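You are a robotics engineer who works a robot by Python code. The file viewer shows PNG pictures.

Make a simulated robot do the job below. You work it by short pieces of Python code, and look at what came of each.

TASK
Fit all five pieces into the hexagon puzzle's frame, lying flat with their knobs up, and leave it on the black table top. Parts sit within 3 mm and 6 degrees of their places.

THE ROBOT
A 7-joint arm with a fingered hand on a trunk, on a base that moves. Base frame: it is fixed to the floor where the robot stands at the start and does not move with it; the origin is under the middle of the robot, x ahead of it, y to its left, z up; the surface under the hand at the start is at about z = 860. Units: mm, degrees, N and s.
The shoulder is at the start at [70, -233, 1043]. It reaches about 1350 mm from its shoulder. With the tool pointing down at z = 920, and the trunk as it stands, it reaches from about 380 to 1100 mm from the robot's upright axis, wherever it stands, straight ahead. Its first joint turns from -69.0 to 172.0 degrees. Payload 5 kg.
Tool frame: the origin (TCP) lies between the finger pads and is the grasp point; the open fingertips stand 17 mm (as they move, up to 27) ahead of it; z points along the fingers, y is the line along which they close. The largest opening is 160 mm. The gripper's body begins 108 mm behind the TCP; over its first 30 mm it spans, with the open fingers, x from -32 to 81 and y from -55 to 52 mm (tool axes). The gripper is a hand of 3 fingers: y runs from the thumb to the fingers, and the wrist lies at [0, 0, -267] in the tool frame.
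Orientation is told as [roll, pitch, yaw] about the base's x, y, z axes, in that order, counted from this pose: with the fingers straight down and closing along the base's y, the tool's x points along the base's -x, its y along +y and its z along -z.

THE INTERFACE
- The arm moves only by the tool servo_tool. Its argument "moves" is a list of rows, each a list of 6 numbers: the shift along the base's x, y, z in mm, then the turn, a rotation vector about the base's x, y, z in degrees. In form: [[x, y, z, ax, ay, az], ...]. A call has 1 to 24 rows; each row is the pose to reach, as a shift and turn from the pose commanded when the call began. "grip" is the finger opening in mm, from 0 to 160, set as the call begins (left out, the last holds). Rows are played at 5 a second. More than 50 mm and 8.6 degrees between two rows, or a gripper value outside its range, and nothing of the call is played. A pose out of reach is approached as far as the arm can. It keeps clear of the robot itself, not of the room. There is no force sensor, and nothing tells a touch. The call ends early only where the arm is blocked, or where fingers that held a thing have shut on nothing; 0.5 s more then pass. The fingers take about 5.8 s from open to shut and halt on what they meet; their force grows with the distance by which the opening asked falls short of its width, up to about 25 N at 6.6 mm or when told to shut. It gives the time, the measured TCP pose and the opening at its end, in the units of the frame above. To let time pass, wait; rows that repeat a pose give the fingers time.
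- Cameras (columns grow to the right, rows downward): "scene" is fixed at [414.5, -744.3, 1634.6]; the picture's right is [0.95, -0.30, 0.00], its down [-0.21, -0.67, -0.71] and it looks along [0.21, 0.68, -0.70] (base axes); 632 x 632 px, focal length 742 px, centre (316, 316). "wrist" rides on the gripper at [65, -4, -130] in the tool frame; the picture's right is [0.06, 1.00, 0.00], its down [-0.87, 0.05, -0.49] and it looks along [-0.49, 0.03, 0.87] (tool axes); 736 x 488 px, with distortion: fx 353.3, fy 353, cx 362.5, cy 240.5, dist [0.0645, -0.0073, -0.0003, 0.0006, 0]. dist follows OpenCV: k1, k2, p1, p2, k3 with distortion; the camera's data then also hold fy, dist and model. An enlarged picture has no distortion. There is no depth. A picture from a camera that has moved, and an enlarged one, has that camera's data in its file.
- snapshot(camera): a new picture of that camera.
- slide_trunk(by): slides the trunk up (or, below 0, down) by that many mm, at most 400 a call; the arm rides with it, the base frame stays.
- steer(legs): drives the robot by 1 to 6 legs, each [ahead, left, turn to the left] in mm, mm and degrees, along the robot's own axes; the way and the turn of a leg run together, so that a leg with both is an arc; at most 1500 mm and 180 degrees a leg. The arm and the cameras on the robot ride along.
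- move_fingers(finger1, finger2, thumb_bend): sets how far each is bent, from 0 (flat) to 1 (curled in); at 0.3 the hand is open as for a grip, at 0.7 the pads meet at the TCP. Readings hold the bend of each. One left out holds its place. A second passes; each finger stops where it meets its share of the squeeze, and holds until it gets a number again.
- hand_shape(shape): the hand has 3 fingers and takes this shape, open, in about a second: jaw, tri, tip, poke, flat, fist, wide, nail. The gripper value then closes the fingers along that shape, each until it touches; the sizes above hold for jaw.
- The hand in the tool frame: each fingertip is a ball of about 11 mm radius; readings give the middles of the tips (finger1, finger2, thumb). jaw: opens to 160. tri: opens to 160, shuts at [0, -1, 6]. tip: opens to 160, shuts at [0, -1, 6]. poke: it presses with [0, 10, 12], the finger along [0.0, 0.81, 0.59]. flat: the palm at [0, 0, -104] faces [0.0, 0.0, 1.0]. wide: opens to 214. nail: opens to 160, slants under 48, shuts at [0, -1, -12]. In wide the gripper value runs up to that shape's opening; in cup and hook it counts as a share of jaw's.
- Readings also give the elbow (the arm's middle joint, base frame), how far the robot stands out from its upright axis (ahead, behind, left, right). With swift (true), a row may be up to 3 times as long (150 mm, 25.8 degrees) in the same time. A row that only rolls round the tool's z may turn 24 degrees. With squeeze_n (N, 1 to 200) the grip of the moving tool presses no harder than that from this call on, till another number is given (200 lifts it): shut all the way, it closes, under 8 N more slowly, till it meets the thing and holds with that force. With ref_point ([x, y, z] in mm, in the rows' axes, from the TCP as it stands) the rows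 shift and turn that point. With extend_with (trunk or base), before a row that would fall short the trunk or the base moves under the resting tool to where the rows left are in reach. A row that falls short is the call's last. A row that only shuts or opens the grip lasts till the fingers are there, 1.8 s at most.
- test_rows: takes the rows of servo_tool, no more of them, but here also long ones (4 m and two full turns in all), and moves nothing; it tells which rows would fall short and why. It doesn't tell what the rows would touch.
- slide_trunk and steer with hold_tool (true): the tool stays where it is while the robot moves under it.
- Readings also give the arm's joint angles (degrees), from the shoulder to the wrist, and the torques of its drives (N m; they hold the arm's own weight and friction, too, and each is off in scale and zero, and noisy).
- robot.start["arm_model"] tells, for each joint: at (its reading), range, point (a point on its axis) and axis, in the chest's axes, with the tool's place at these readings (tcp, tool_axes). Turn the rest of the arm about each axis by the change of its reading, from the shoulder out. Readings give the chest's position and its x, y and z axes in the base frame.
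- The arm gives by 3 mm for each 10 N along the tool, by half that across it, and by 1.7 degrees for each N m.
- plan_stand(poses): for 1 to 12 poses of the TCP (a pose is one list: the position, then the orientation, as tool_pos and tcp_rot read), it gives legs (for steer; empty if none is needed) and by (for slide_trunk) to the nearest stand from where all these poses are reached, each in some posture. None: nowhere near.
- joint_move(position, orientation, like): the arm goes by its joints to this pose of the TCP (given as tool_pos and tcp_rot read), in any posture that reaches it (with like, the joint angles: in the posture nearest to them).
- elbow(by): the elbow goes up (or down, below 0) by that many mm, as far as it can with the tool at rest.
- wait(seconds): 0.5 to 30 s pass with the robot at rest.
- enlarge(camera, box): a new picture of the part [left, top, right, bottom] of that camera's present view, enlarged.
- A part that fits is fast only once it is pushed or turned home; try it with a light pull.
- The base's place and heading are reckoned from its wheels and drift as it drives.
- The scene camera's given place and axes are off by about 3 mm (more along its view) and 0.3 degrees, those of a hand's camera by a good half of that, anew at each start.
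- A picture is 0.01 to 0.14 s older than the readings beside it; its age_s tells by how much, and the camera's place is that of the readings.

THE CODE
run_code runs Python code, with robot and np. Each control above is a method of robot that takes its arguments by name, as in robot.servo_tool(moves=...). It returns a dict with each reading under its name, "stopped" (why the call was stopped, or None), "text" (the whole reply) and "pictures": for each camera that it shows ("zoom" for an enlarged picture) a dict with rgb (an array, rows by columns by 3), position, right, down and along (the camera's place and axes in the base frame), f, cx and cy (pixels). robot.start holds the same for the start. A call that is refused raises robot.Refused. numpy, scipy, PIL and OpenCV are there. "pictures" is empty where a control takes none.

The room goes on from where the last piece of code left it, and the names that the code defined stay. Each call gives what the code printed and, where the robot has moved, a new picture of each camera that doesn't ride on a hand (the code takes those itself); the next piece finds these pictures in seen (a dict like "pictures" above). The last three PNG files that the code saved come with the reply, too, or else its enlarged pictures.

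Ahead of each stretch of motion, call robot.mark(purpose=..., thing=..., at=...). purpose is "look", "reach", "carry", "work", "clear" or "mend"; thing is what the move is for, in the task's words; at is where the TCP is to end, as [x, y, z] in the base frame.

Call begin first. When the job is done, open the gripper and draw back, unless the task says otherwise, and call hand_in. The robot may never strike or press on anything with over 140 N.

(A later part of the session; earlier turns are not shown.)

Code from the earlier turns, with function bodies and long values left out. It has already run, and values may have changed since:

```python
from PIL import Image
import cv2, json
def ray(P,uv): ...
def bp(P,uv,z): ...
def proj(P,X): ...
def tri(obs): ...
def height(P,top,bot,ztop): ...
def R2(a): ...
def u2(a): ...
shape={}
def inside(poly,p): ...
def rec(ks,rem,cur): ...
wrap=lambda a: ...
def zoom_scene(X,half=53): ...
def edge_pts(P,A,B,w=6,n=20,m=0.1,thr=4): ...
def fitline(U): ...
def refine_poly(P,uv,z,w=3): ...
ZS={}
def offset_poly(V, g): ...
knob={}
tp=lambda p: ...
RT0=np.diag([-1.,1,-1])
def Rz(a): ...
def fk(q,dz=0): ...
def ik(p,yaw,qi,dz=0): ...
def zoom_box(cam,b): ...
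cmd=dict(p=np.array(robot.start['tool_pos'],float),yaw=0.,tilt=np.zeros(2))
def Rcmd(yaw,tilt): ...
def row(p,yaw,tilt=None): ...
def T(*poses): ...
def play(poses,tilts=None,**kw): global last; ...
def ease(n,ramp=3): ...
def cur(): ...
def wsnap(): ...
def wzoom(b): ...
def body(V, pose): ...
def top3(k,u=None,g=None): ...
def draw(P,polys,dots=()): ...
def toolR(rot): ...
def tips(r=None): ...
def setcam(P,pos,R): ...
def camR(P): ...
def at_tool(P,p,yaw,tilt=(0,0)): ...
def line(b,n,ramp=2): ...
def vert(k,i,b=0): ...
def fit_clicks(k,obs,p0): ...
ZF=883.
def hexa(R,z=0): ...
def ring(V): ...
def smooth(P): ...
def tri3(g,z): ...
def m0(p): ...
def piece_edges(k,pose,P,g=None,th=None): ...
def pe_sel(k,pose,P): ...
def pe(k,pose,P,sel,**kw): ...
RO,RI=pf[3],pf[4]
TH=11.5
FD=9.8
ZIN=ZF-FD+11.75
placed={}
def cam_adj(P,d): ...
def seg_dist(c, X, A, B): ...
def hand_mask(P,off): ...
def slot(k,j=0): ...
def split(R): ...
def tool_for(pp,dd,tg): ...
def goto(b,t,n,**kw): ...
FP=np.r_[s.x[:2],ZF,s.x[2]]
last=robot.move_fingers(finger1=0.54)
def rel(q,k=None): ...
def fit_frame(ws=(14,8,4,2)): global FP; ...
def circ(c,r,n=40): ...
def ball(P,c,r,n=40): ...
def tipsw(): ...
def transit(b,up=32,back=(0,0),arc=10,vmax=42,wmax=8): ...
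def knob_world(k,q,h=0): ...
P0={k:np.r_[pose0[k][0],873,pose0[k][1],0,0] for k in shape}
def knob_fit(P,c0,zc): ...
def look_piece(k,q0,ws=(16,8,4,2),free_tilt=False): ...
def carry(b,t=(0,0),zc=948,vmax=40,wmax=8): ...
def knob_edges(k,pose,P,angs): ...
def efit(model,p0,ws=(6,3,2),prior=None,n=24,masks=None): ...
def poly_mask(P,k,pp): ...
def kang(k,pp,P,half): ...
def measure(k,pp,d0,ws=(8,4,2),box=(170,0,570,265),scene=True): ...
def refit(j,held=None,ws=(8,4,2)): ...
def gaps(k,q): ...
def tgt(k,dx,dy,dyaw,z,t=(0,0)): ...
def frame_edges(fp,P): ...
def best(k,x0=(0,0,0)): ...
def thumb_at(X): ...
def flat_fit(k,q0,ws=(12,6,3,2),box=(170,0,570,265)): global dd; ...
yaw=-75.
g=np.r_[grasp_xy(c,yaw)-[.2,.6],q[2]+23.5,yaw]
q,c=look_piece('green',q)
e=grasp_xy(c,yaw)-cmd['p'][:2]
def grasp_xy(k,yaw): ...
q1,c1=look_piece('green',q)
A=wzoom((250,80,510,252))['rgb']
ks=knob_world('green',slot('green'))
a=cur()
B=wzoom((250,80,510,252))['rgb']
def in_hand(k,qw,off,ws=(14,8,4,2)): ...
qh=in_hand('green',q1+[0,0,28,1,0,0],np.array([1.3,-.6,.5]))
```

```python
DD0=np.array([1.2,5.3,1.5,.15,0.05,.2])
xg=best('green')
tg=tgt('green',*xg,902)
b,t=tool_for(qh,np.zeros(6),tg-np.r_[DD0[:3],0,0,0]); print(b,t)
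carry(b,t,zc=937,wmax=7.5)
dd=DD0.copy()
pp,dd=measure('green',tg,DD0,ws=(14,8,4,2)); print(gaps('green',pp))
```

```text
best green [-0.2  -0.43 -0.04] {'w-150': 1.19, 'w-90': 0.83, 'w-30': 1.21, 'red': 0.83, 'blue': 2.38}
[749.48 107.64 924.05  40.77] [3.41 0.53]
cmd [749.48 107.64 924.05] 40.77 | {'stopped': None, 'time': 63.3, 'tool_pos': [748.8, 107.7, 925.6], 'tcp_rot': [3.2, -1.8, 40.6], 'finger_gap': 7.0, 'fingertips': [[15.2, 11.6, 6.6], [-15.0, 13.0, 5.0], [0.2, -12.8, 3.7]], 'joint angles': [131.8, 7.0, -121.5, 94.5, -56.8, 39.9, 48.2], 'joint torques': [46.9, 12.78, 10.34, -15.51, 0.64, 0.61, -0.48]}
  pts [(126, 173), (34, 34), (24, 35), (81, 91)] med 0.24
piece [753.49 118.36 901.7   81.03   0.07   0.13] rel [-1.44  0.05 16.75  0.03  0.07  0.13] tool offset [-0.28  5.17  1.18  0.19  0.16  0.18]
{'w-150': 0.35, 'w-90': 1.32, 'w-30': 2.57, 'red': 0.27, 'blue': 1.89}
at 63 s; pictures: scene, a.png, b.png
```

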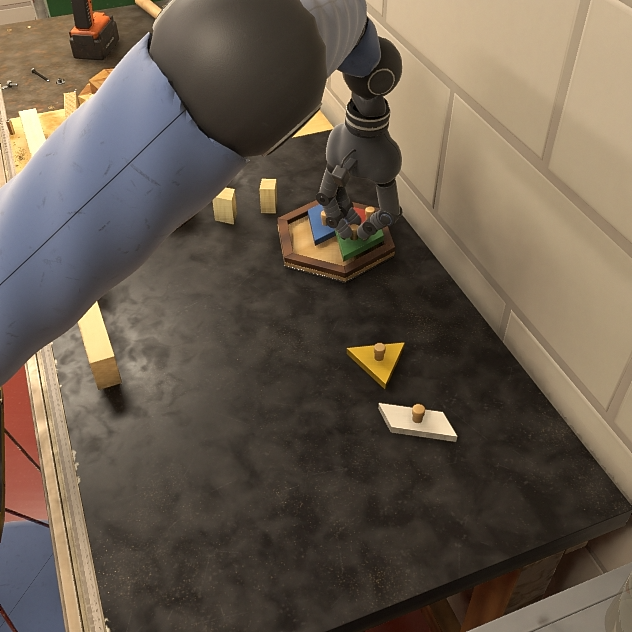

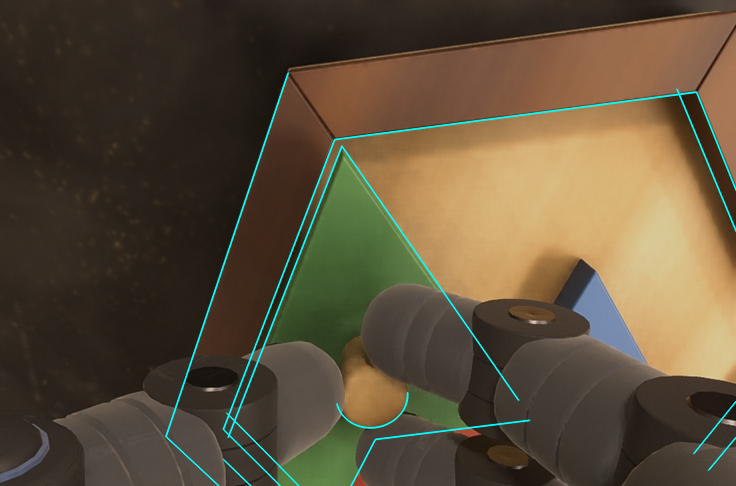

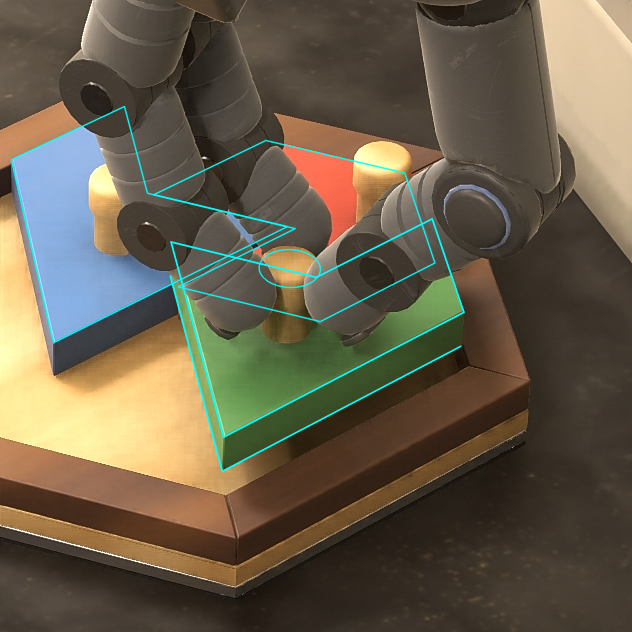

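```python
tg=tgt('green',-.8,-.3,0,897.8,pp[4:])
b,t=tool_for(pp,dd,tg); goto(b,t,2)
pp,dd=measure('green',tg,dd,ws=(8,4,2)); print(gaps('green',pp))
```

```text
cmd [750.2  107.55 920.15] 40.74 | {'stopped': None, 'time': 64.1, 'tool_pos': [749.1, 108.0, 922.0], 'tcp_rot': [3.3, -1.9, 40.5], 'finger_gap': 7.0, 'fingertips': [[15.2, 11.6, 6.6], [-15.0, 13.0, 5.0], [0.2, -12.8, 3.7]], 'joint angles': [131.8, 6.8, -122.2, 94.6, -55.8, 39.8, 48.7], 'joint torques': [46.94, 12.23, 10.67, -17.07, 0.44, 0.58, -0.31]}
  pts [(122, 153), (32, 32), (25, 35), (83, 91)] med 0.23
piece [754.98 118.42 897.48  80.93   0.04   0.07] rel [-0.02 -0.43 12.53 -0.07  0.04  0.07] tool offset [0.43 5.28 1.   0.21 0.14 0.13]
{'w-150': 1.34, 'w-90': 0.82, 'w-30': 1.05, 'red': 0.83, 'blue': 2.36}
at 64 s; pictures: scene, a.png, b.png
```

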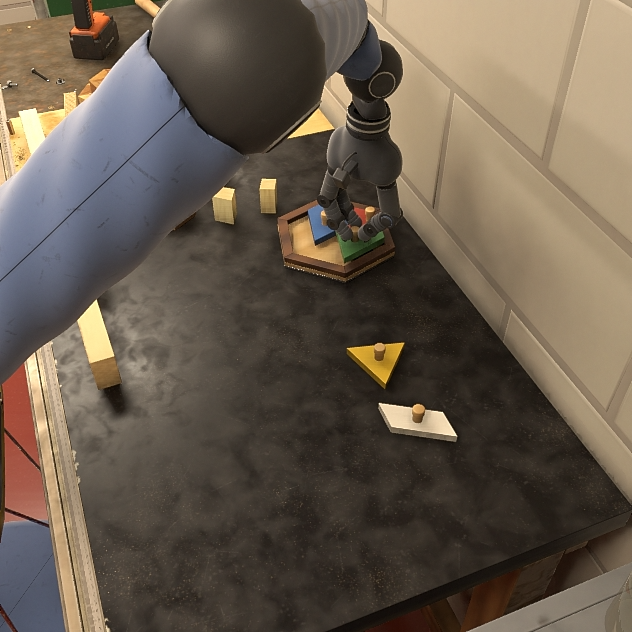

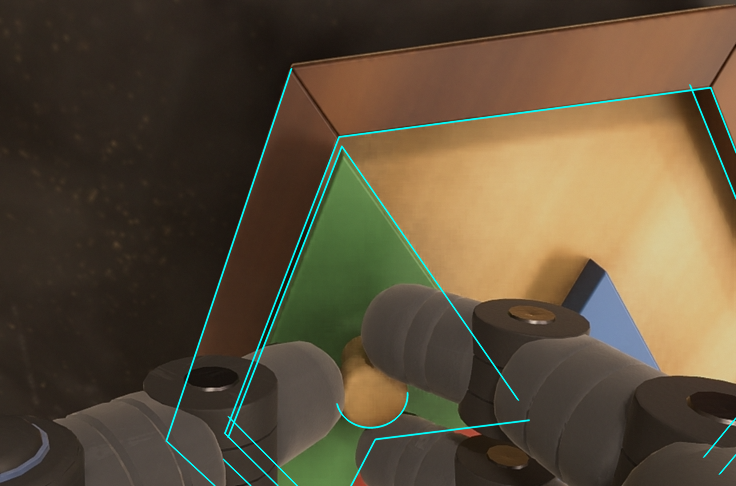

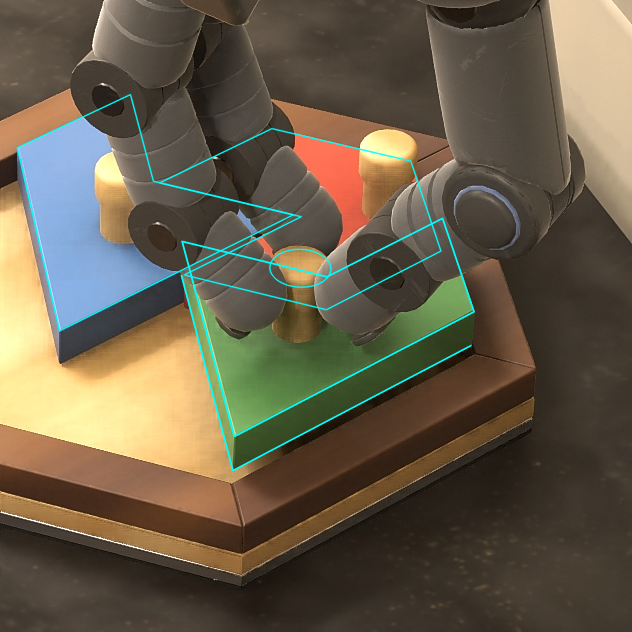

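```python
tg=tgt('green',-.2,-.25,0,892.5,pp[4:])
b,t=tool_for(pp,dd,tg); goto(b,t,3)
pp,dd=measure('green',tg,dd,ws=(8,4,2)); print(gaps('green',pp))
```

```text
cmd [749.98 107.65 915.17] 40.81 | {'stopped': None, 'time': 65.1, 'tool_pos': [749.9, 107.7, 917.7], 'tcp_rot': [3.3, -1.8, 40.5], 'finger_gap': 5.8, 'fingertips': [[15.2, 11.6, 6.6], [-15.0, 12.3, 6.1], [0.2, -12.8, 3.7]], 'joint angles': [131.5, 6.8, -122.3, 94.7, -55.7, 39.5, 48.7], 'joint torques': [45.51, 10.65, 9.34, -16.3, 1.14, 0.28, -0.59]}
  pts [(76, 111), (23, 30), (33, 35), (63, 78)] med 0.17
piece [756.2  119.39 892.81  80.54   0.36  -1.2 ] rel [ 1.46  0.04  7.86 -0.46  0.36 -1.2 ] tool offset [ 0.7   4.81  2.76  0.09 -0.05 -0.05]
{'w-150': 3.12, 'w-90': 1.02, 'w-30': -0.49, 'red': -0.58, 'blue': 1.87}
at 65 s; pictures: scene, a.png, b.png
```

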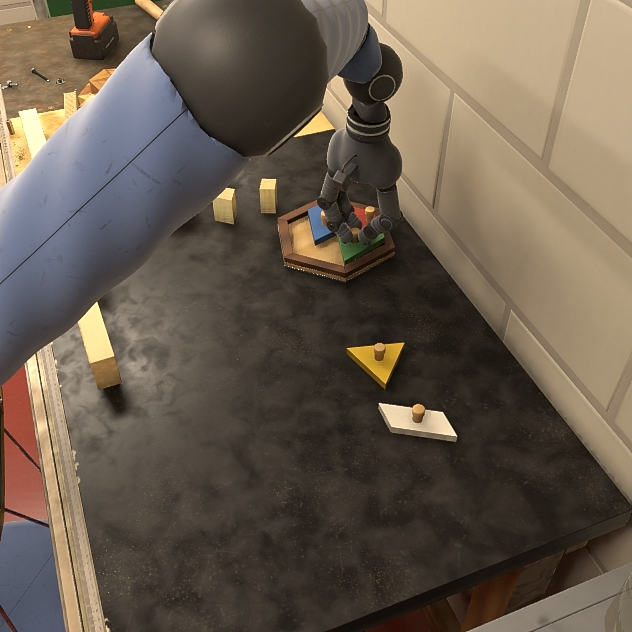

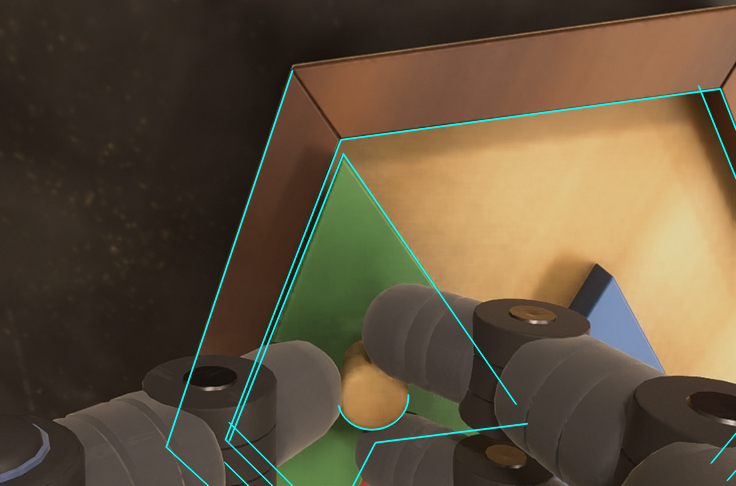

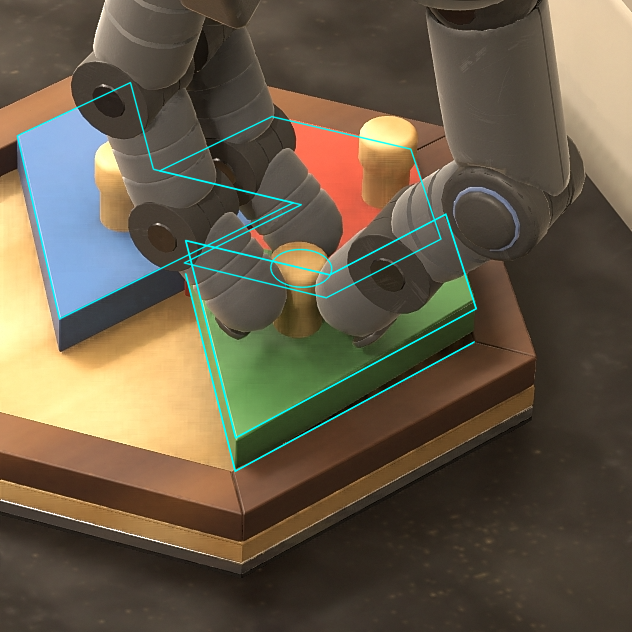

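```python
PC=zoom_scene([765,125,890]); Image.fromarray(cv2.resize(PC['rgb'][150:550,100:560],None,fx=3,fy=3,interpolation=cv2.INTER_CUBIC)).save('c.png')
P=wzoom((270,150,450,270)); Image.fromarray(P['rgb']).save('d.png')
Image.fromarray(wsnap()['rgb']).save('e.png')
```

```text
at 65 s; pictures: c.png, d.png, e.png
```

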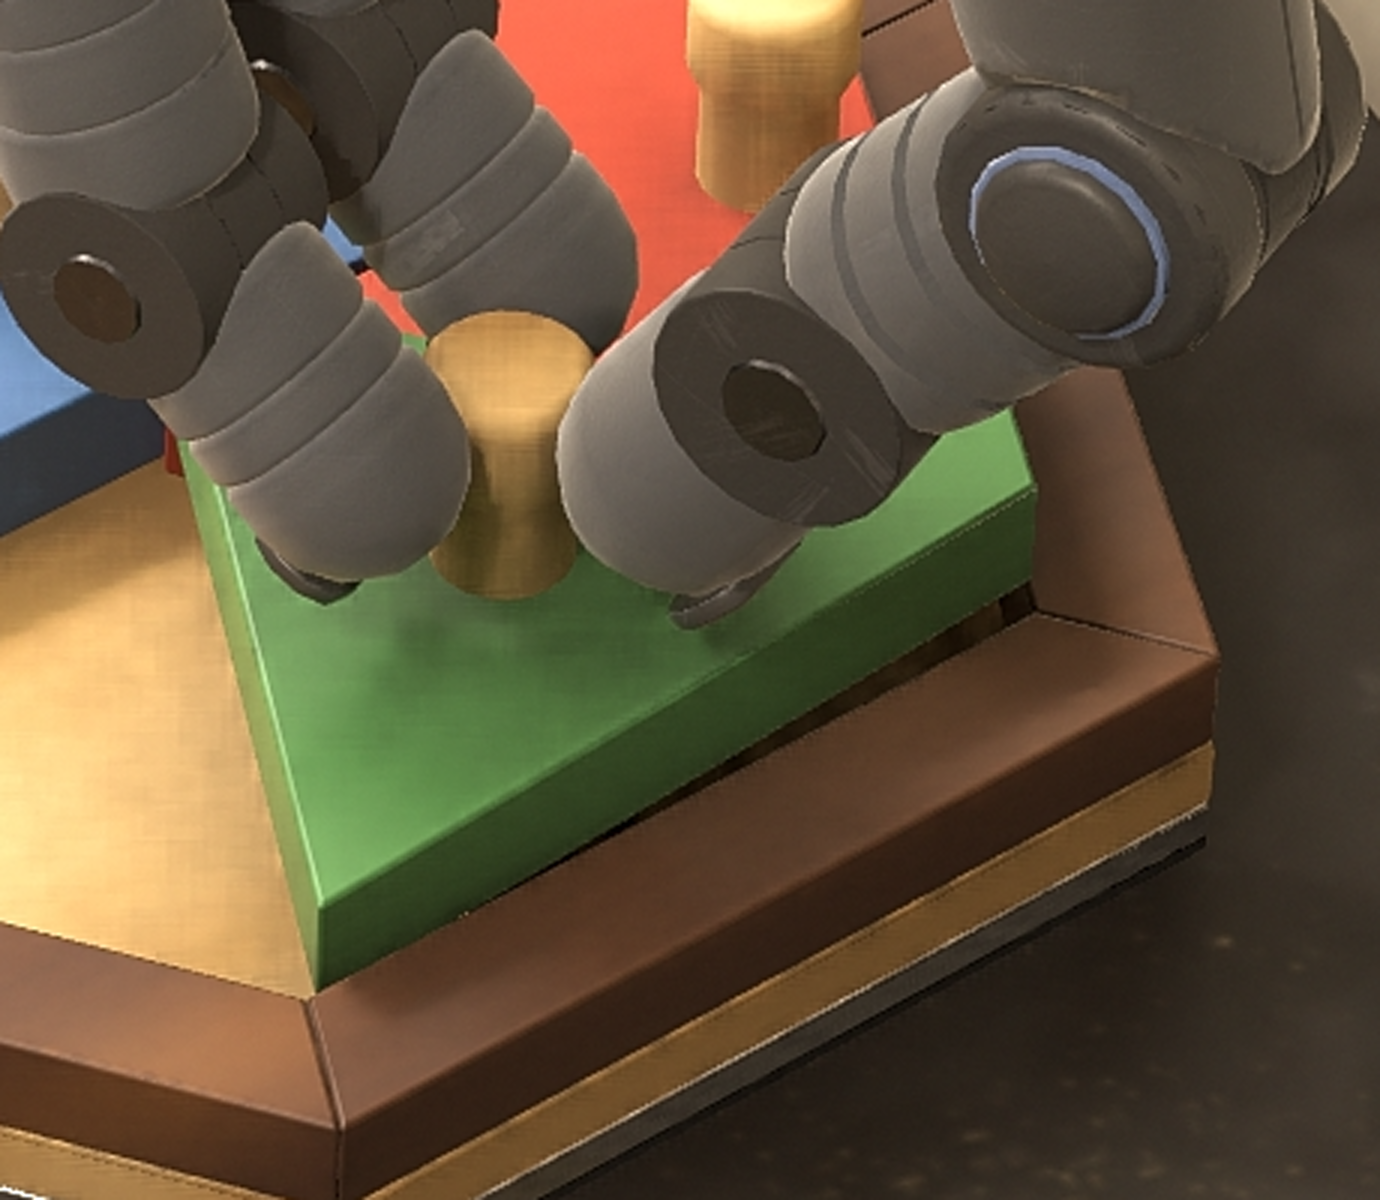

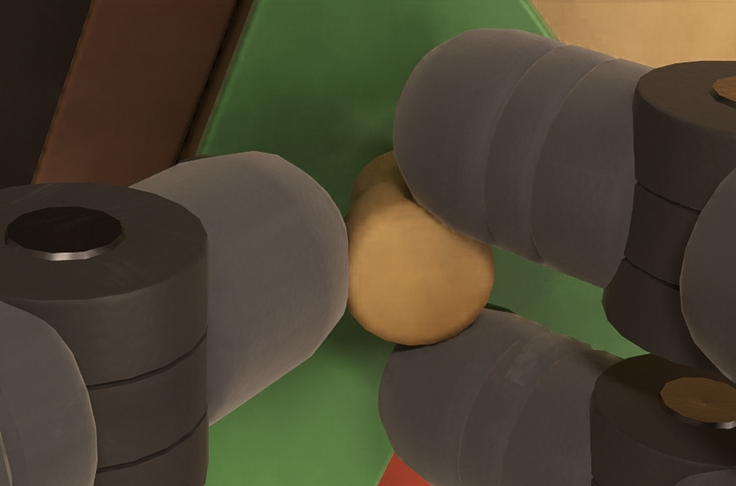

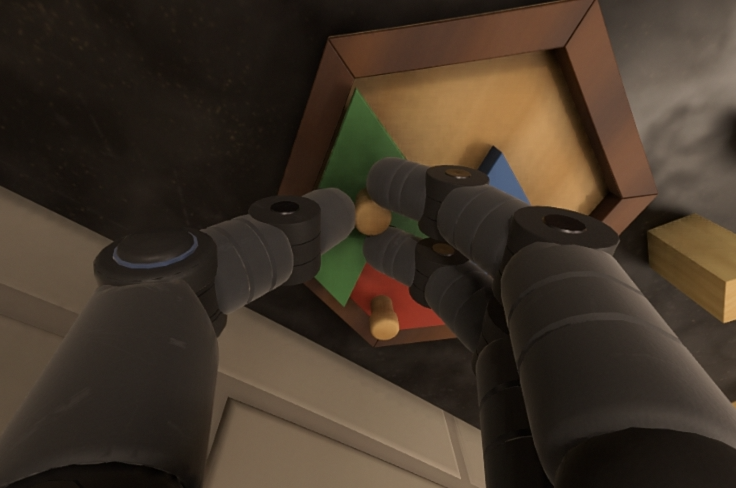

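```python
def hand_mask(P,off):
    R=Rcmd(cmd['yaw'],cmd['tilt']).as_matrix()@RT0; segs=[]
    for t in np.array(last['fingertips']):
        s=1 if abs(t[0])>5 else -1
        ch=np.array([t,t+[0,17*s,-12],[t[0],t[1]*.5+50*s,-42],[t[0],42*s,-104]])@R.T+cmd['p']+off
        segs+=[(ch[i],ch[i+1],r) for i,r in enumerate((13,15,17))]
    return lambda uv,X:np.all([seg_dist(P['position'],X,A,B)>r for A,B,r in segs],0)
def sub_edges(E,n=2): return E
def joint(k,pp,d0,boxes,others,ws=(10,5,3)):
    Ps=[smooth(at_tool(wzoom(b),cmd['p'],cmd['yaw'],cmd['tilt'])) for b in boxes]+[smooth(zoom_scene(pp[:3]))]
    cams=lambda d:[cam_adj(P,d) for P in Ps[:-1]]+[Ps[-1]]
    C=cams(d0); FE=[frame_edges(FP,Q) for Q in C]; sk=[pe_sel(k,pp,Q) for Q in C]
    so=[[[s for s in pe_sel(j,placed[j],Q) if s[0]==0] for j in others] for Q in C]
    def oq(p,i): return np.r_[p[12+3*i:14+3*i],ZIN,p[14+3*i],0,0]
    def model(p):
        out=[]
        for v,Q in enumerate(cams(p[6:12])):
            out+=[(Q,FE[v]+sum([pe(j,oq(p,i),Q,so[v][i]) for i,j in enumerate(others)],[])),(Q,pe(k,p[:6],Q,sk[v]))]
        return out
    masks=[]
    for Q in C:
        hm=hand_mask(Q,d0[:3]); pm=poly_mask(Q,k,pp); inn=proj(Q,body(hexa(RI),FP)).astype(np.float32)
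        oth=[proj(Q,body(top3(o),qq)).astype(np.float32) for o,qq in placed.items() if o!=k]
        def vis(uv,X,inn=inn,oth=oth): return np.array([x[2]>ZIN-.5 or ((x[2]>ZF or cv2.pointPolygonTest(inn,(float(u[0]),float(u[1])),True)>2.5) and all(cv2.pointPolygonTest(c,(float(u[0]),float(u[1])),True)<-2.5 for c in oth)) for u,x in zip(uv,X)])
        masks+=[lambda uv,X,hm=hm,pm=pm:hm(uv,X)&pm(uv,X),lambda uv,X,hm=hm,vis=vis:hm(uv,X)&vis(uv,X)]
    o0=np.concatenate([placed[j][[0,1,3]] for j in others]+[[]])
    p=efit(model,np.r_[pp,d0,o0],ws=ws,prior=lambda p:np.r_[(p[9:11]-[.15,0.1])*8,(p[12:]-o0)*2],masks=masks,n=24)
    M=model(p); ims=[draw(M[2*v][0],[np.array(e) for e in M[2*v][1]+M[2*v+1][1]]) for v in range(len(Ps))]
    Image.fromarray(np.vstack(ims[:-1])).save('a.png'); Image.fromarray(ims[-1]).save('b.png')
    print('piece rel',rel(p[:6],k),'tool offset',p[6:12])
    for i,j in enumerate(others): print(j,rel(oq(p,i),j),'was',rel(placed[j],j))
    print('bottom z',body(top3(k)-[0,0,TH],p[:6])[:,2])
    return p[:6],p[6:12],{j:oq(p,i) for i,j in enumerate(others)}
p0=tgt('green',.5,-.3,0,894,R2(FP[3])@[0,-3])
BG=[(280,20,600,232),(270,210,480,350)]
pp,dd,O=joint('green',p0,dd,BG,['red','blue']); print(gaps('green',pp))
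pp,dd,O=joint('green',pp,dd,BG,['red','blue'],ws=(4,2)); print(gaps('green',pp))
```

```text
pts [(110, 160), (21, 24), (61, 66), (32, 33), (137, 156), (47, 50)] med 0.2
piece rel [ 0.62 -0.15 10.9   0.56  4.55 -1.53] tool offset [ 0.4   4.92  2.39  0.27 -0.2  -0.1 ]
red [ 1.2   0.26  0.   -0.19  0.    0.  ] was [ 0.89 -0.23  0.   -0.04  0.    0.  ]
blue [ 0.88  1.1   0.   -0.23  0.    0.  ] was [ 1.15  1.05  0.   -0.05  0.    0.  ]
bottom z [880.18 886.99 885.81 888.05 884.66]
{'w-150': 3.07, 'w-90': 1.51, 'w-30': 0.47, 'red': -0.63, 'blue': 1.53}
  pts [(111, 160), (19, 24), (61, 65), (31, 32), (152, 167), (53, 64)] med 0.2
piece rel [ 0.58 -0.37 11.47  0.79  5.46 -0.31] tool offset [ 0.37  4.93  2.4   0.26 -0.22 -0.11]
red [ 1.18  0.27  0.   -0.15  0.    0.  ] was [ 0.89 -0.23  0.   -0.04  0.    0.  ]
blue [ 0.87  1.11  0.   -0.23  0.    0.  ] was [ 1.15  1.05  0.   -0.05  0.    0.  ]
bottom z [880.91 888.75 886.48 888.15 884.26]
{'w-150': 2.89, 'w-90': 1.41, 'w-30': 0.66, 'red': -0.86, 'blue': 1.61}
at 65 s; pictures: a.png, b.png
```

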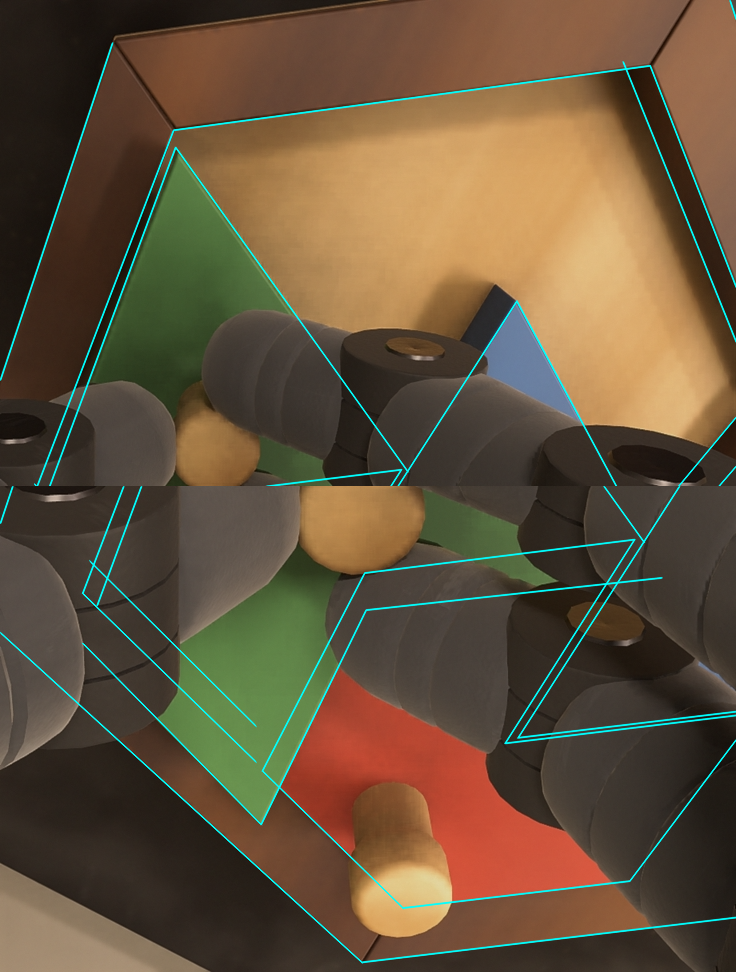

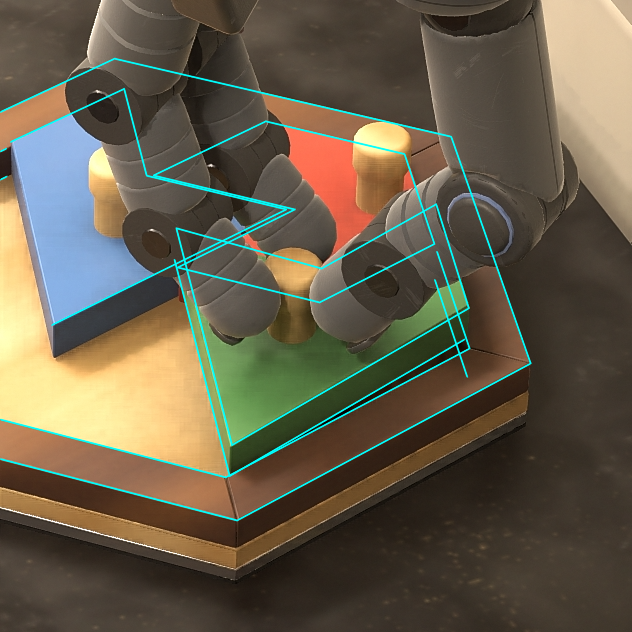

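```python
def knob_edges(k,pose,P,angs,rr=2.):
    c=np.r_[knob[k],22-rr]; Rp=Rcmd(pose[3],pose[4:6] if len(pose)>4 else (0,0)); v=Rp.inv().apply(P['position']-pose[:3])-c; out=[]
    for a in angs:
        r=np.r_[u2(a),0]; ph=np.arctan2(-r@v,v[2]); X=c+(8-rr)*r+rr*(np.cos(ph)*r+[0,0,np.sin(ph)]); t=np.r_[.4*u2(a+90),0]; out+=[X-t,X+t]
    return list((Rp.apply(np.array(out))+pose[:3]).reshape(-1,2,3))
def base_edges(k,pose,angs):
    out=[]
    for a in angs: X=np.r_[knob[k]+6.5*u2(a+180),0]; t=np.r_[.4*u2(a+90),0]; out+=[X-t,X+t]
    return list(body(np.array(out),pose).reshape(-1,2,3))
# knob places and size from the first sharp scene views
for k in shape:
    P=ZS[k]; q0=P0[k]; sel=pe_sel(k,q0,P); a1=kang(k,q0,P,85); a2=kang(k,q0,P,75); k0=knob[k].copy()
    def mod(p):
        knob[k]=p[3:5]; q=np.r_[p[:2],873,p[2],0,0]; return [(P,pe(k,q,P,sel)),(P,knob_edges(k,q+[0,0,p[5],0,0,0],P,a1)),(P,base_edges(k,q,a2))]
    p=efit(mod,[*q0[:2],q0[3],*k0,0],ws=(5,3,2)); knob[k]=k0; print(k,p,k0)
```

```text
pts [(116, 117), (32, 35), (31, 31)] med 0.23
yellow [ 703.79 -110.44   -9.92    0.1     0.21    0.09] [0.11 0.84]
  pts [(120, 139), (35, 35), (31, 31)] med 0.15
white [ 712.84 -224.81  -27.68    0.      0.21    0.03] [-0.52  0.57]
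  pts [(155, 168), (29, 35), (31, 31)] med 0.17
green [ 464.21 -331.32  -36.19   -4.24    7.37   -0.  ] [-4.1   6.95]
  pts [(143, 144), (34, 35), (31, 31)] med 0.14
blue [ 595.01 -307.87 -111.57    8.25    0.     -0.07] [8.13 0.13]
  pts [(180, 234), (32, 35), (31, 31)] med 0.21
red [ 479.97  -29.94 -107.51   16.7    -9.92    0.04] [16.2 -9.3]
at 65 s; pictures: none, as the robot has not moved
```

```python
knob.update(green=np.array([-4.2,7.27]),blue=np.array([8.4,0]),yellow=np.zeros(2),white=np.zeros(2),red=np.array([16.7,-9.65]))
def grey_mask(P,thr=.27):
    """keep only edge points with a saturated (knob) colour next to them"""
    im=P['sm']; s=(im.max(2)-im.min(2))/(im.max(2)+1); s=cv2.dilate(s,np.ones((5,5)))
    return lambda uv,X:s[uv[:,1].astype(int),uv[:,0].astype(int)]>thr
def tip_mask(P,off,r=11.8):
    R=Rcmd(cmd['yaw'],cmd['tilt']).as_matrix()@RT0; segs=[]
    for t in np.array(last['fingertips'])+[1,0,0]:
        s=1 if abs(t[0])>5 else -1; segs.append(np.array([t,t+[0,34*s,-24]])@R.T+cmd['p']+off)
    def m(uv,X):
        d=P['position']-X; X=X+4*d/np.linalg.norm(d,axis=1)[:,None]
        return np.all([seg_dist(P['position'],X,A,B)>r for A,B in segs],0)
    return m
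def joint(k,pp,d0,boxes,others=(),ws=(10,5,3,2)):
    Ps=[smooth(at_tool(wzoom(b),cmd['p'],cmd['yaw'],cmd['tilt'])) for b in boxes]+[smooth(zoom_scene(pp[:3]))]
    cams=lambda d:[cam_adj(P,d) for P in Ps[:-1]]+[Ps[-1]]
    C=cams(d0); sk=[pe_sel(k,pp,Q) for Q in C]; FE=[]
    for Q in C[:-1]:
        E=frame_edges(FP,Q)
        for j in others: E+=pe(j,placed[j],Q,[s for s in pe_sel(j,placed[j],Q) if s[0]==0])+knob_edges(j,placed[j],Q,kang(j,placed[j],Q,85))
        FE.append(E)
    ka=[kang(k,pp,Q,80) for Q in C]; kb2=kang(k,pp,C[-1],60)
    def model(p):
        out=[]
        for v,Q in enumerate(cams(p[6:12])):
            out+=[(Q,FE[v]) if v<len(FE) else (Q,base_edges(k,p[:6],kb2)),(Q,pe(k,p[:6],Q,sk[v])),(Q,knob_edges(k,p[:6],Q,ka[v]))]
        return out
    masks=[]
    for Q in C:
        hm=hand_mask(Q,d0[:3]); pm=poly_mask(Q,k,pp); inn=proj(Q,body(hexa(RI),FP)).astype(np.float32); gm=grey_mask(Q); tm=tip_mask(Q,d0[:3])
        oth=[proj(Q,body(top3(o),qq)).astype(np.float32) for o,qq in placed.items() if o!=k]
        def vis(uv,X,inn=inn,oth=oth): return np.array([x[2]>ZIN-.5 or ((x[2]>ZF or cv2.pointPolygonTest(inn,(float(u[0]),float(u[1])),True)>2.5) and all(cv2.pointPolygonTest(c,(float(u[0]),float(u[1])),True)<-2.5 for c in oth)) for u,x in zip(uv,X)])
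        km=lambda uv,X,gm=gm,tm=tm:gm(uv,X)&tm(uv,X)
        masks+=[(lambda uv,X,hm=hm,pm=pm:hm(uv,X)&pm(uv,X)) if Q is not C[-1] else km,lambda uv,X,hm=hm,vis=vis:hm(uv,X)&vis(uv,X),km]
    p=efit(model,np.r_[pp,d0],ws=ws,prior=lambda p:(p[9:11]-[.15,0.05])*5,masks=masks,n=32)
    M=model(p); ims=[draw(M[3*v][0],[np.array(e) for e in M[3*v][1]+M[3*v+1][1]+M[3*v+2][1]]) for v in range(len(Ps))]
    Image.fromarray(np.vstack(ims[:-1])).save('a.png'); Image.fromarray(ims[-1]).save('b.png')
    print('piece rel',rel(p[:6],k),'tool offset',p[6:12],'\nbottom z',body(top3(k)-[0,0,TH],p[:6])[:,2],gaps(k,p[:6]))
    return p[:6],p[6:12]
Pa=cam_adj(at_tool(wzoom(BG[0]),cmd['p'],cmd['yaw'],cmd['tilt']),dd); Pb=cam_adj(at_tool(wzoom(BG[1]),cmd['p'],cmd['yaw'],cmd['tilt']),dd)
p0,res=fit_clicks('green',[(PC,[(0,0,(207.3,452.7)),(4,0,(445.7,312.3)),(4,1,(444,343)),(1,1,(161,308.3))]),(Pa,[(0,0,(176,148))]),(Pb,[(3,0,(262,339))])],pp); print(rel(p0,'green'),res)
pp,dd=joint('green',p0,dd,BG,['red','blue'],ws=(6,4,2))
```

```text
[ 0.65 -0.2   8.07  0.03 -2.96 -7.96] [-0.96  5.1  -1.45 -6.98  3.86 -3.99 -1.24 -5.32 -0.12  2.87 -1.89 -8.27]
  pts [(116, 161), (24, 39), (8, 14), (70, 112), (43, 44), (8, 15), (25, 25), (57, 68), (28, 29)] med 0.27
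piece rel [-0.05 -0.86 11.72  0.52  3.99 -1.67] tool offset [ 0.98  4.63  2.31  0.26  0.23 -0.04] 
bottom z [881.3  887.33 886.48 888.67 885.66] {'w-150': 2.04, 'w-90': 0.69, 'w-30': 0.65, 'red': 0.2, 'blue': 2.33}
at 65 s; pictures: a.png, b.png
```

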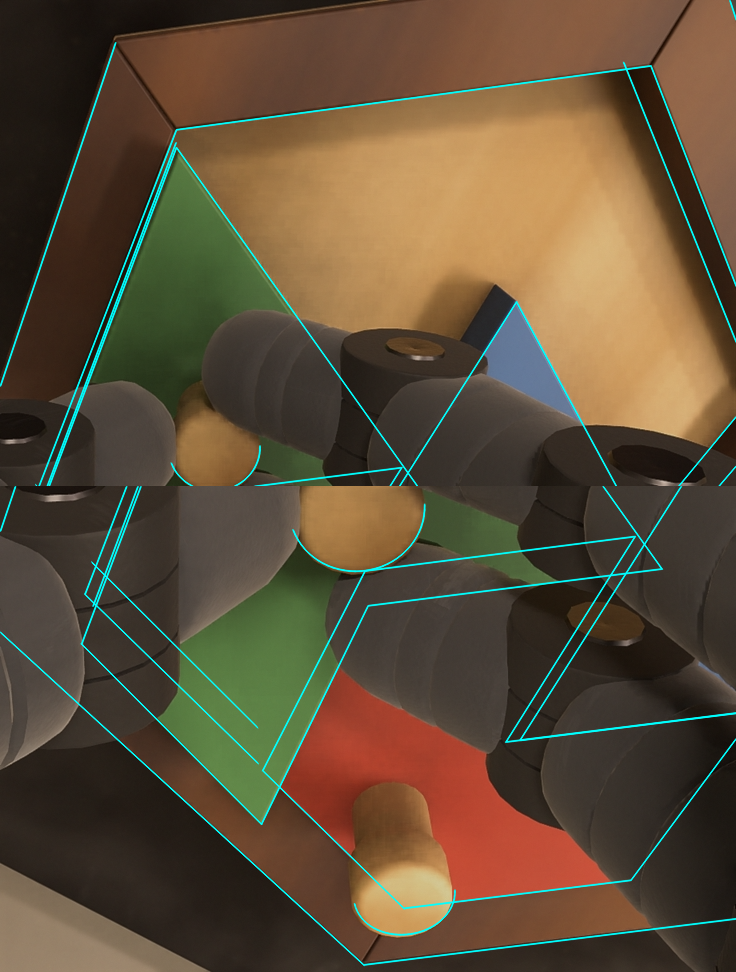

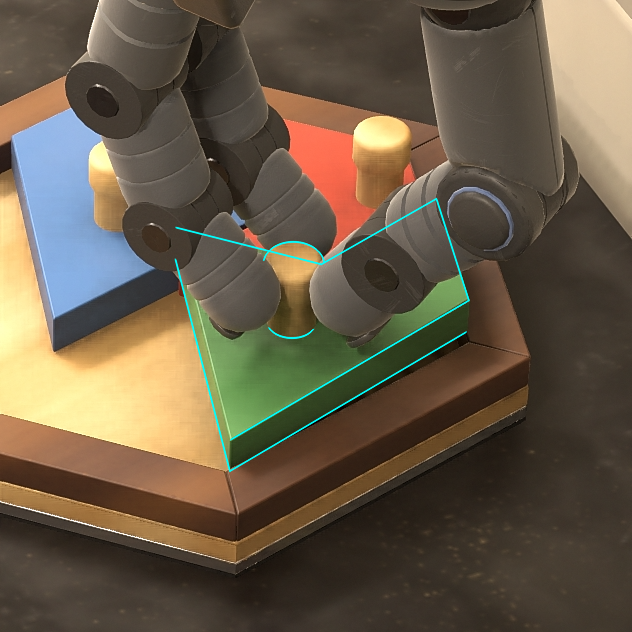

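```python
def dots(P,E,im=None,gain=1):
    im=np.clip(P['rgb'].astype(float)*gain,0,255).astype(np.uint8) if im is None else im
    for A,B in E:
        n=max(1,int(np.linalg.norm(B-A)/1.5))
        for u in proj(P,A+(B-A)*np.linspace(0,1,n+1)[:,None]):
            if abs(u).max()<3000: cv2.circle(im,tuple(int(x) for x in np.round((u-.5)*16)),14,(0,255,255),-1,cv2.LINE_AA,4)
    return im
ims=[]
for bx in [(290,50,440,150),(290,250,440,350)]:
    Q=cam_adj(at_tool(wzoom(bx),cmd['p'],cmd['yaw'],cmd['tilt']),dd)
    ims.append(dots(Q,ring(body(top3('green'),pp))+ring(body(hexa(RI),FP))+ring(body(hexa(RO),FP))+ring(body(top3('red'),placed['red'])),gain=1.4))
Image.fromarray(np.vstack(ims)).save('a.png')
print(R2(-FP[3])@(Q['position'][:2]-FP[:2]),Q['position'][2])
PS=zoom_scene(pp[:3]); P2=dict(PS); P2['rgb']=cv2.resize(PS['rgb'][200:600,130:560],None,fx=3,fy=3,interpolation=cv2.INTER_CUBIC); P2['f']=PS['f']*3; P2['cx']=(PS['cx']-130)*3; P2['cy']=(PS['cy']-200)*3
Image.fromarray(dots(P2,ring(body(top3('green'),pp))+ring(body(top3('green')-[0,0,TH],pp))+ring(body(hexa(RI),FP))+ring(body(hexa(RO),FP)))).save('b.png')
```

```text
[-58.8 -87.2] 1045.2142696229157
at 65 s; pictures: a.png, b.png
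```

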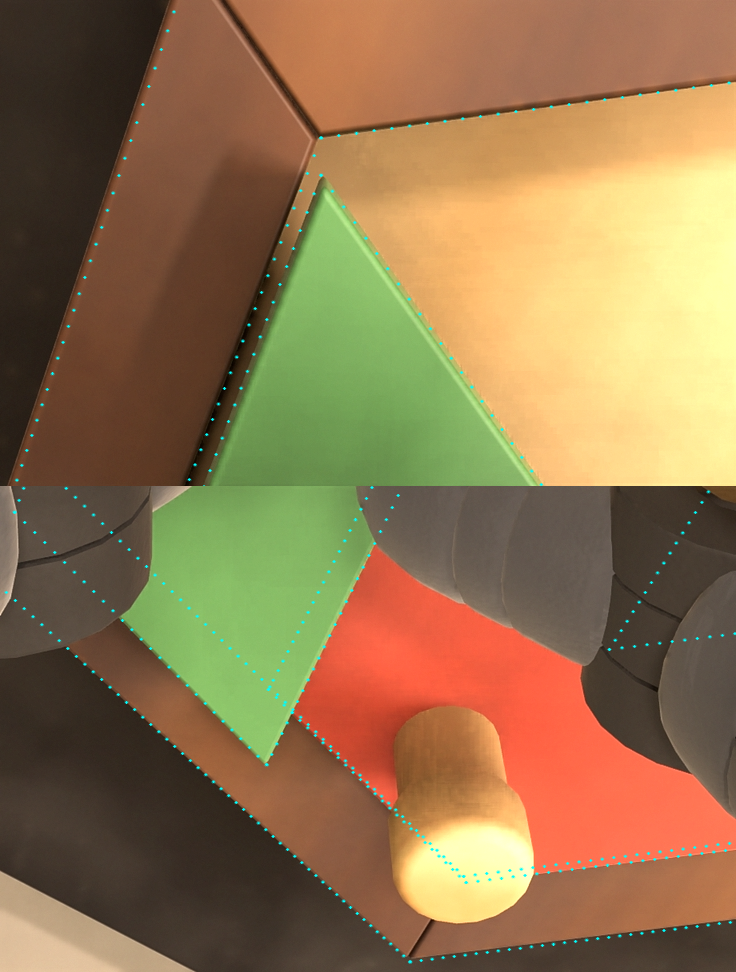

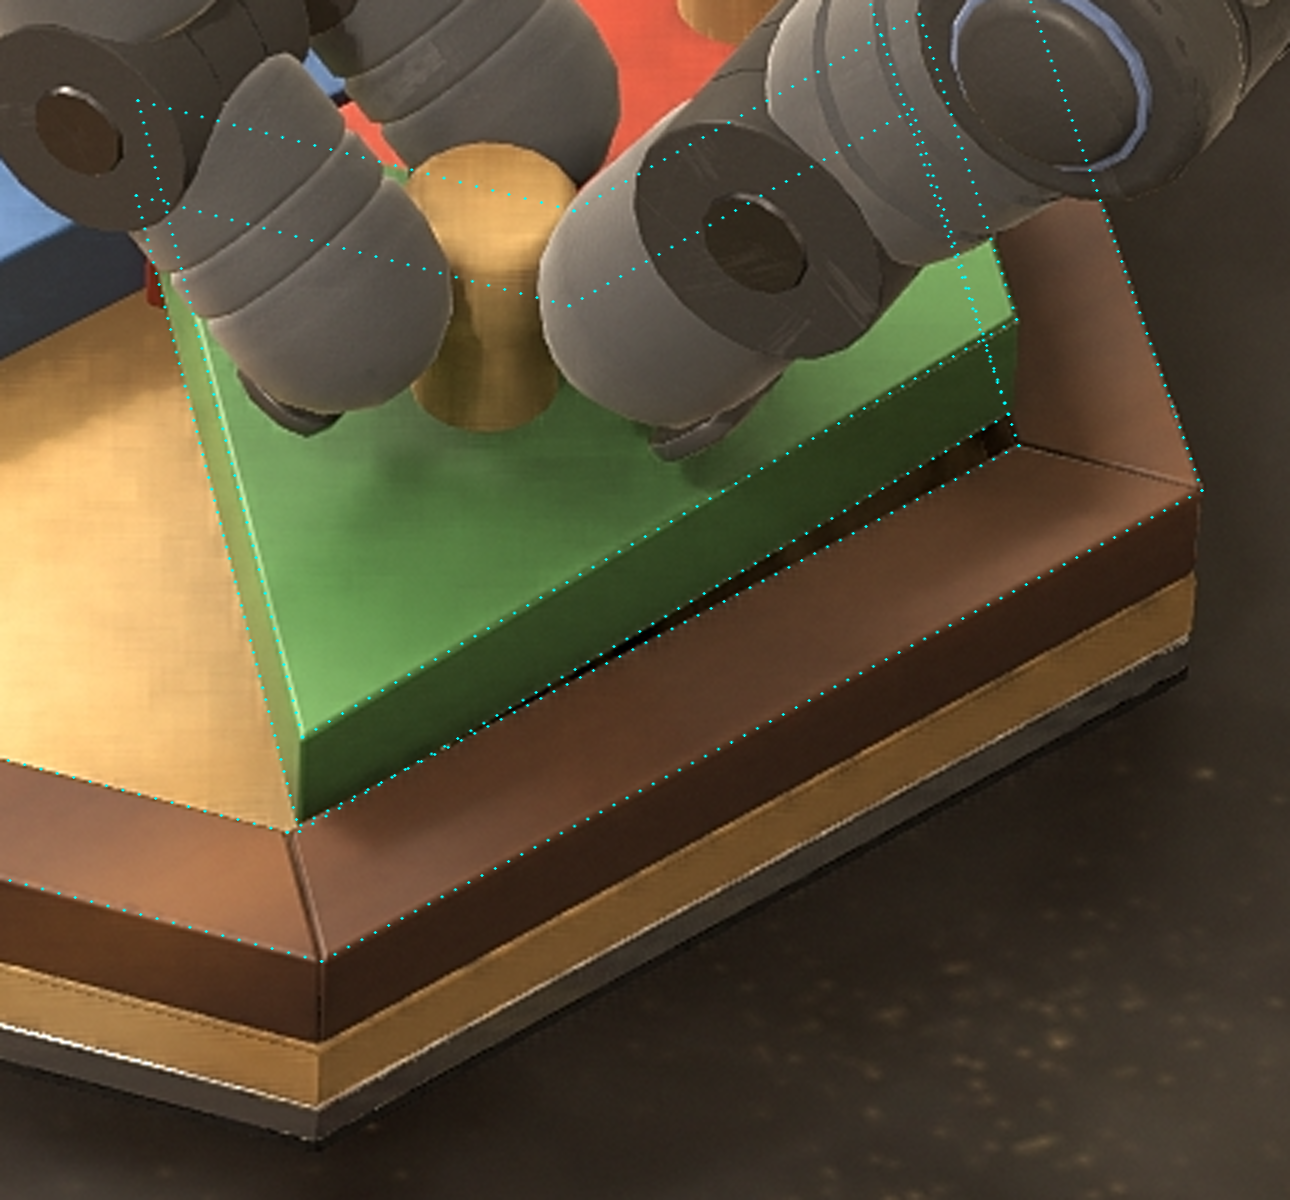

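```python
tiles=[(270,20,470,153),(440,0,640,133),(500,90,700,223),(280,230,480,363)]
Ts=[smooth(at_tool(wzoom(b),cmd['p'],cmd['yaw'],cmd['tilt'])) for b in tiles]
def edge_report(d):
    for ti,P in enumerate(Ts):
        Q=cam_adj(P,d); hm=hand_mask(Q,d[:3]); pm=poly_mask(Q,'green',pp)
        for nm,V in [('out',body(hexa(RO),FP)),('in',body(hexa(RI),FP)),('inb',body(hexa(RI,-FD),FP)),('red',body(top3('red'),placed['red'])[::-1]),('blue',body(top3('blue'),placed['blue'])[::-1]),('green',body(top3('green'),pp)[::-1])]:
            for j,(A,B) in enumerate(ring(V)):
                e=edge_pts(Q,A,B,w=6,n=60,m=.03,thr=2)
                if not len(e): continue
                X=A+(B-A)*e[:,:1]; ok=hm(e[:,1:3],X)&(pm(e[:,1:3],X) if nm!='green' else True)
                if ok.sum()<5: continue
                t=(B-A)[:2]/np.linalg.norm((B-A)[:2]); N=np.array([t[1],-t[0]]); Y=np.array([bp(Q,u,x[2])[0] for u,x in zip(e[ok,1:3],X[ok])]); r=(Y-X[ok])[:,:2]@N
                c=Q['position']-A
                print(ti,nm,round(wrap(np.degrees(np.arctan2(N[1],N[0]))-FP[3])),'view %.2f'%(N@c[:2]/c[2]),'n',ok.sum(),'out by',np.percentile(r,[20,50,80]))
edge_report(dd)
Image.fromarray(np.vstack([np.hstack([Ts[0]['rgb'],Ts[1]['rgb']]),np.hstack([Ts[3]['rgb'],Ts[2]['rgb']])])).save('a.png')
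```

```text
0 out -150 view 0.04 n 30 out by [0.09 0.17 0.18]
0 out -90 view -0.01 n 18 out by [0.67 0.67 0.68]
0 in -150 view 0.13 n 33 out by [0.02 0.03 0.04]
0 in -90 view 0.08 n 23 out by [0.23 0.48 0.52]
0 inb -150 view 0.12 n 10 out by [-0.67 -0.67 -0.67]
0 inb -90 view 0.08 n 26 out by [-0.56 -0.29 -0.26]
0 green 151 view 0.06 n 23 out by [-0.46 -0.42 -0.38]
0 green -90 view 0.09 n 20 out by [-0.59  0.07  0.09]
1 out 150 view -0.50 n 37 out by [-0.01  0.02  0.03]
1 out -150 view 0.04 n 35 out by [0.08 0.18 0.22]
1 in 150 view -0.41 n 30 out by [0.31 0.34 0.37]
1 in -150 view 0.13 n 36 out by [0.02 0.03 0.04]
1 inb 150 view -0.39 n 32 out by [-0.07 -0.04 -0.03]
2 out 90 view -1.08 n 9 out by [-0.09 -0.08 -0.08]
2 out 150 view -0.50 n 37 out by [-0.18  0.01  0.03]
2 in 150 view -0.41 n 46 out by [0.28 0.31 0.34]
2 inb 150 view -0.39 n 45 out by [-0.09 -0.04 -0.02]
2 blue 150 view -0.18 n 11 out by [0.08 0.08 0.08]
3 out 30 view -1.13 n 34 out by [-0.56 -0.51 -0.46]
3 out -30 view -0.59 n 43 out by [-0.13 -0.07 -0.04]
3 in 30 view -1.04 n 23 out by [1.26 1.3  1.36]
3 in -30 view -0.50 n 21 out by [0.37 0.42 0.53]
3 inb 30 view -0.98 n 7 out by [-1.22 -0.3   1.04]
3 inb -30 view -0.47 n 6 out by [-1.08 -0.82 -0.34]
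3 red -30 view -0.50 n 37 out by [0.01 0.05 0.14]
3 red 30 view -1.05 n 52 out by [0.04 0.09 0.14]
3 green -29 view -0.54 n 40 out by [-0.04  0.03  0.06]
3 green 90 view -0.34 n 42 out by [-0.01  0.01  0.03]
at 65 s; pictures: a.png
```

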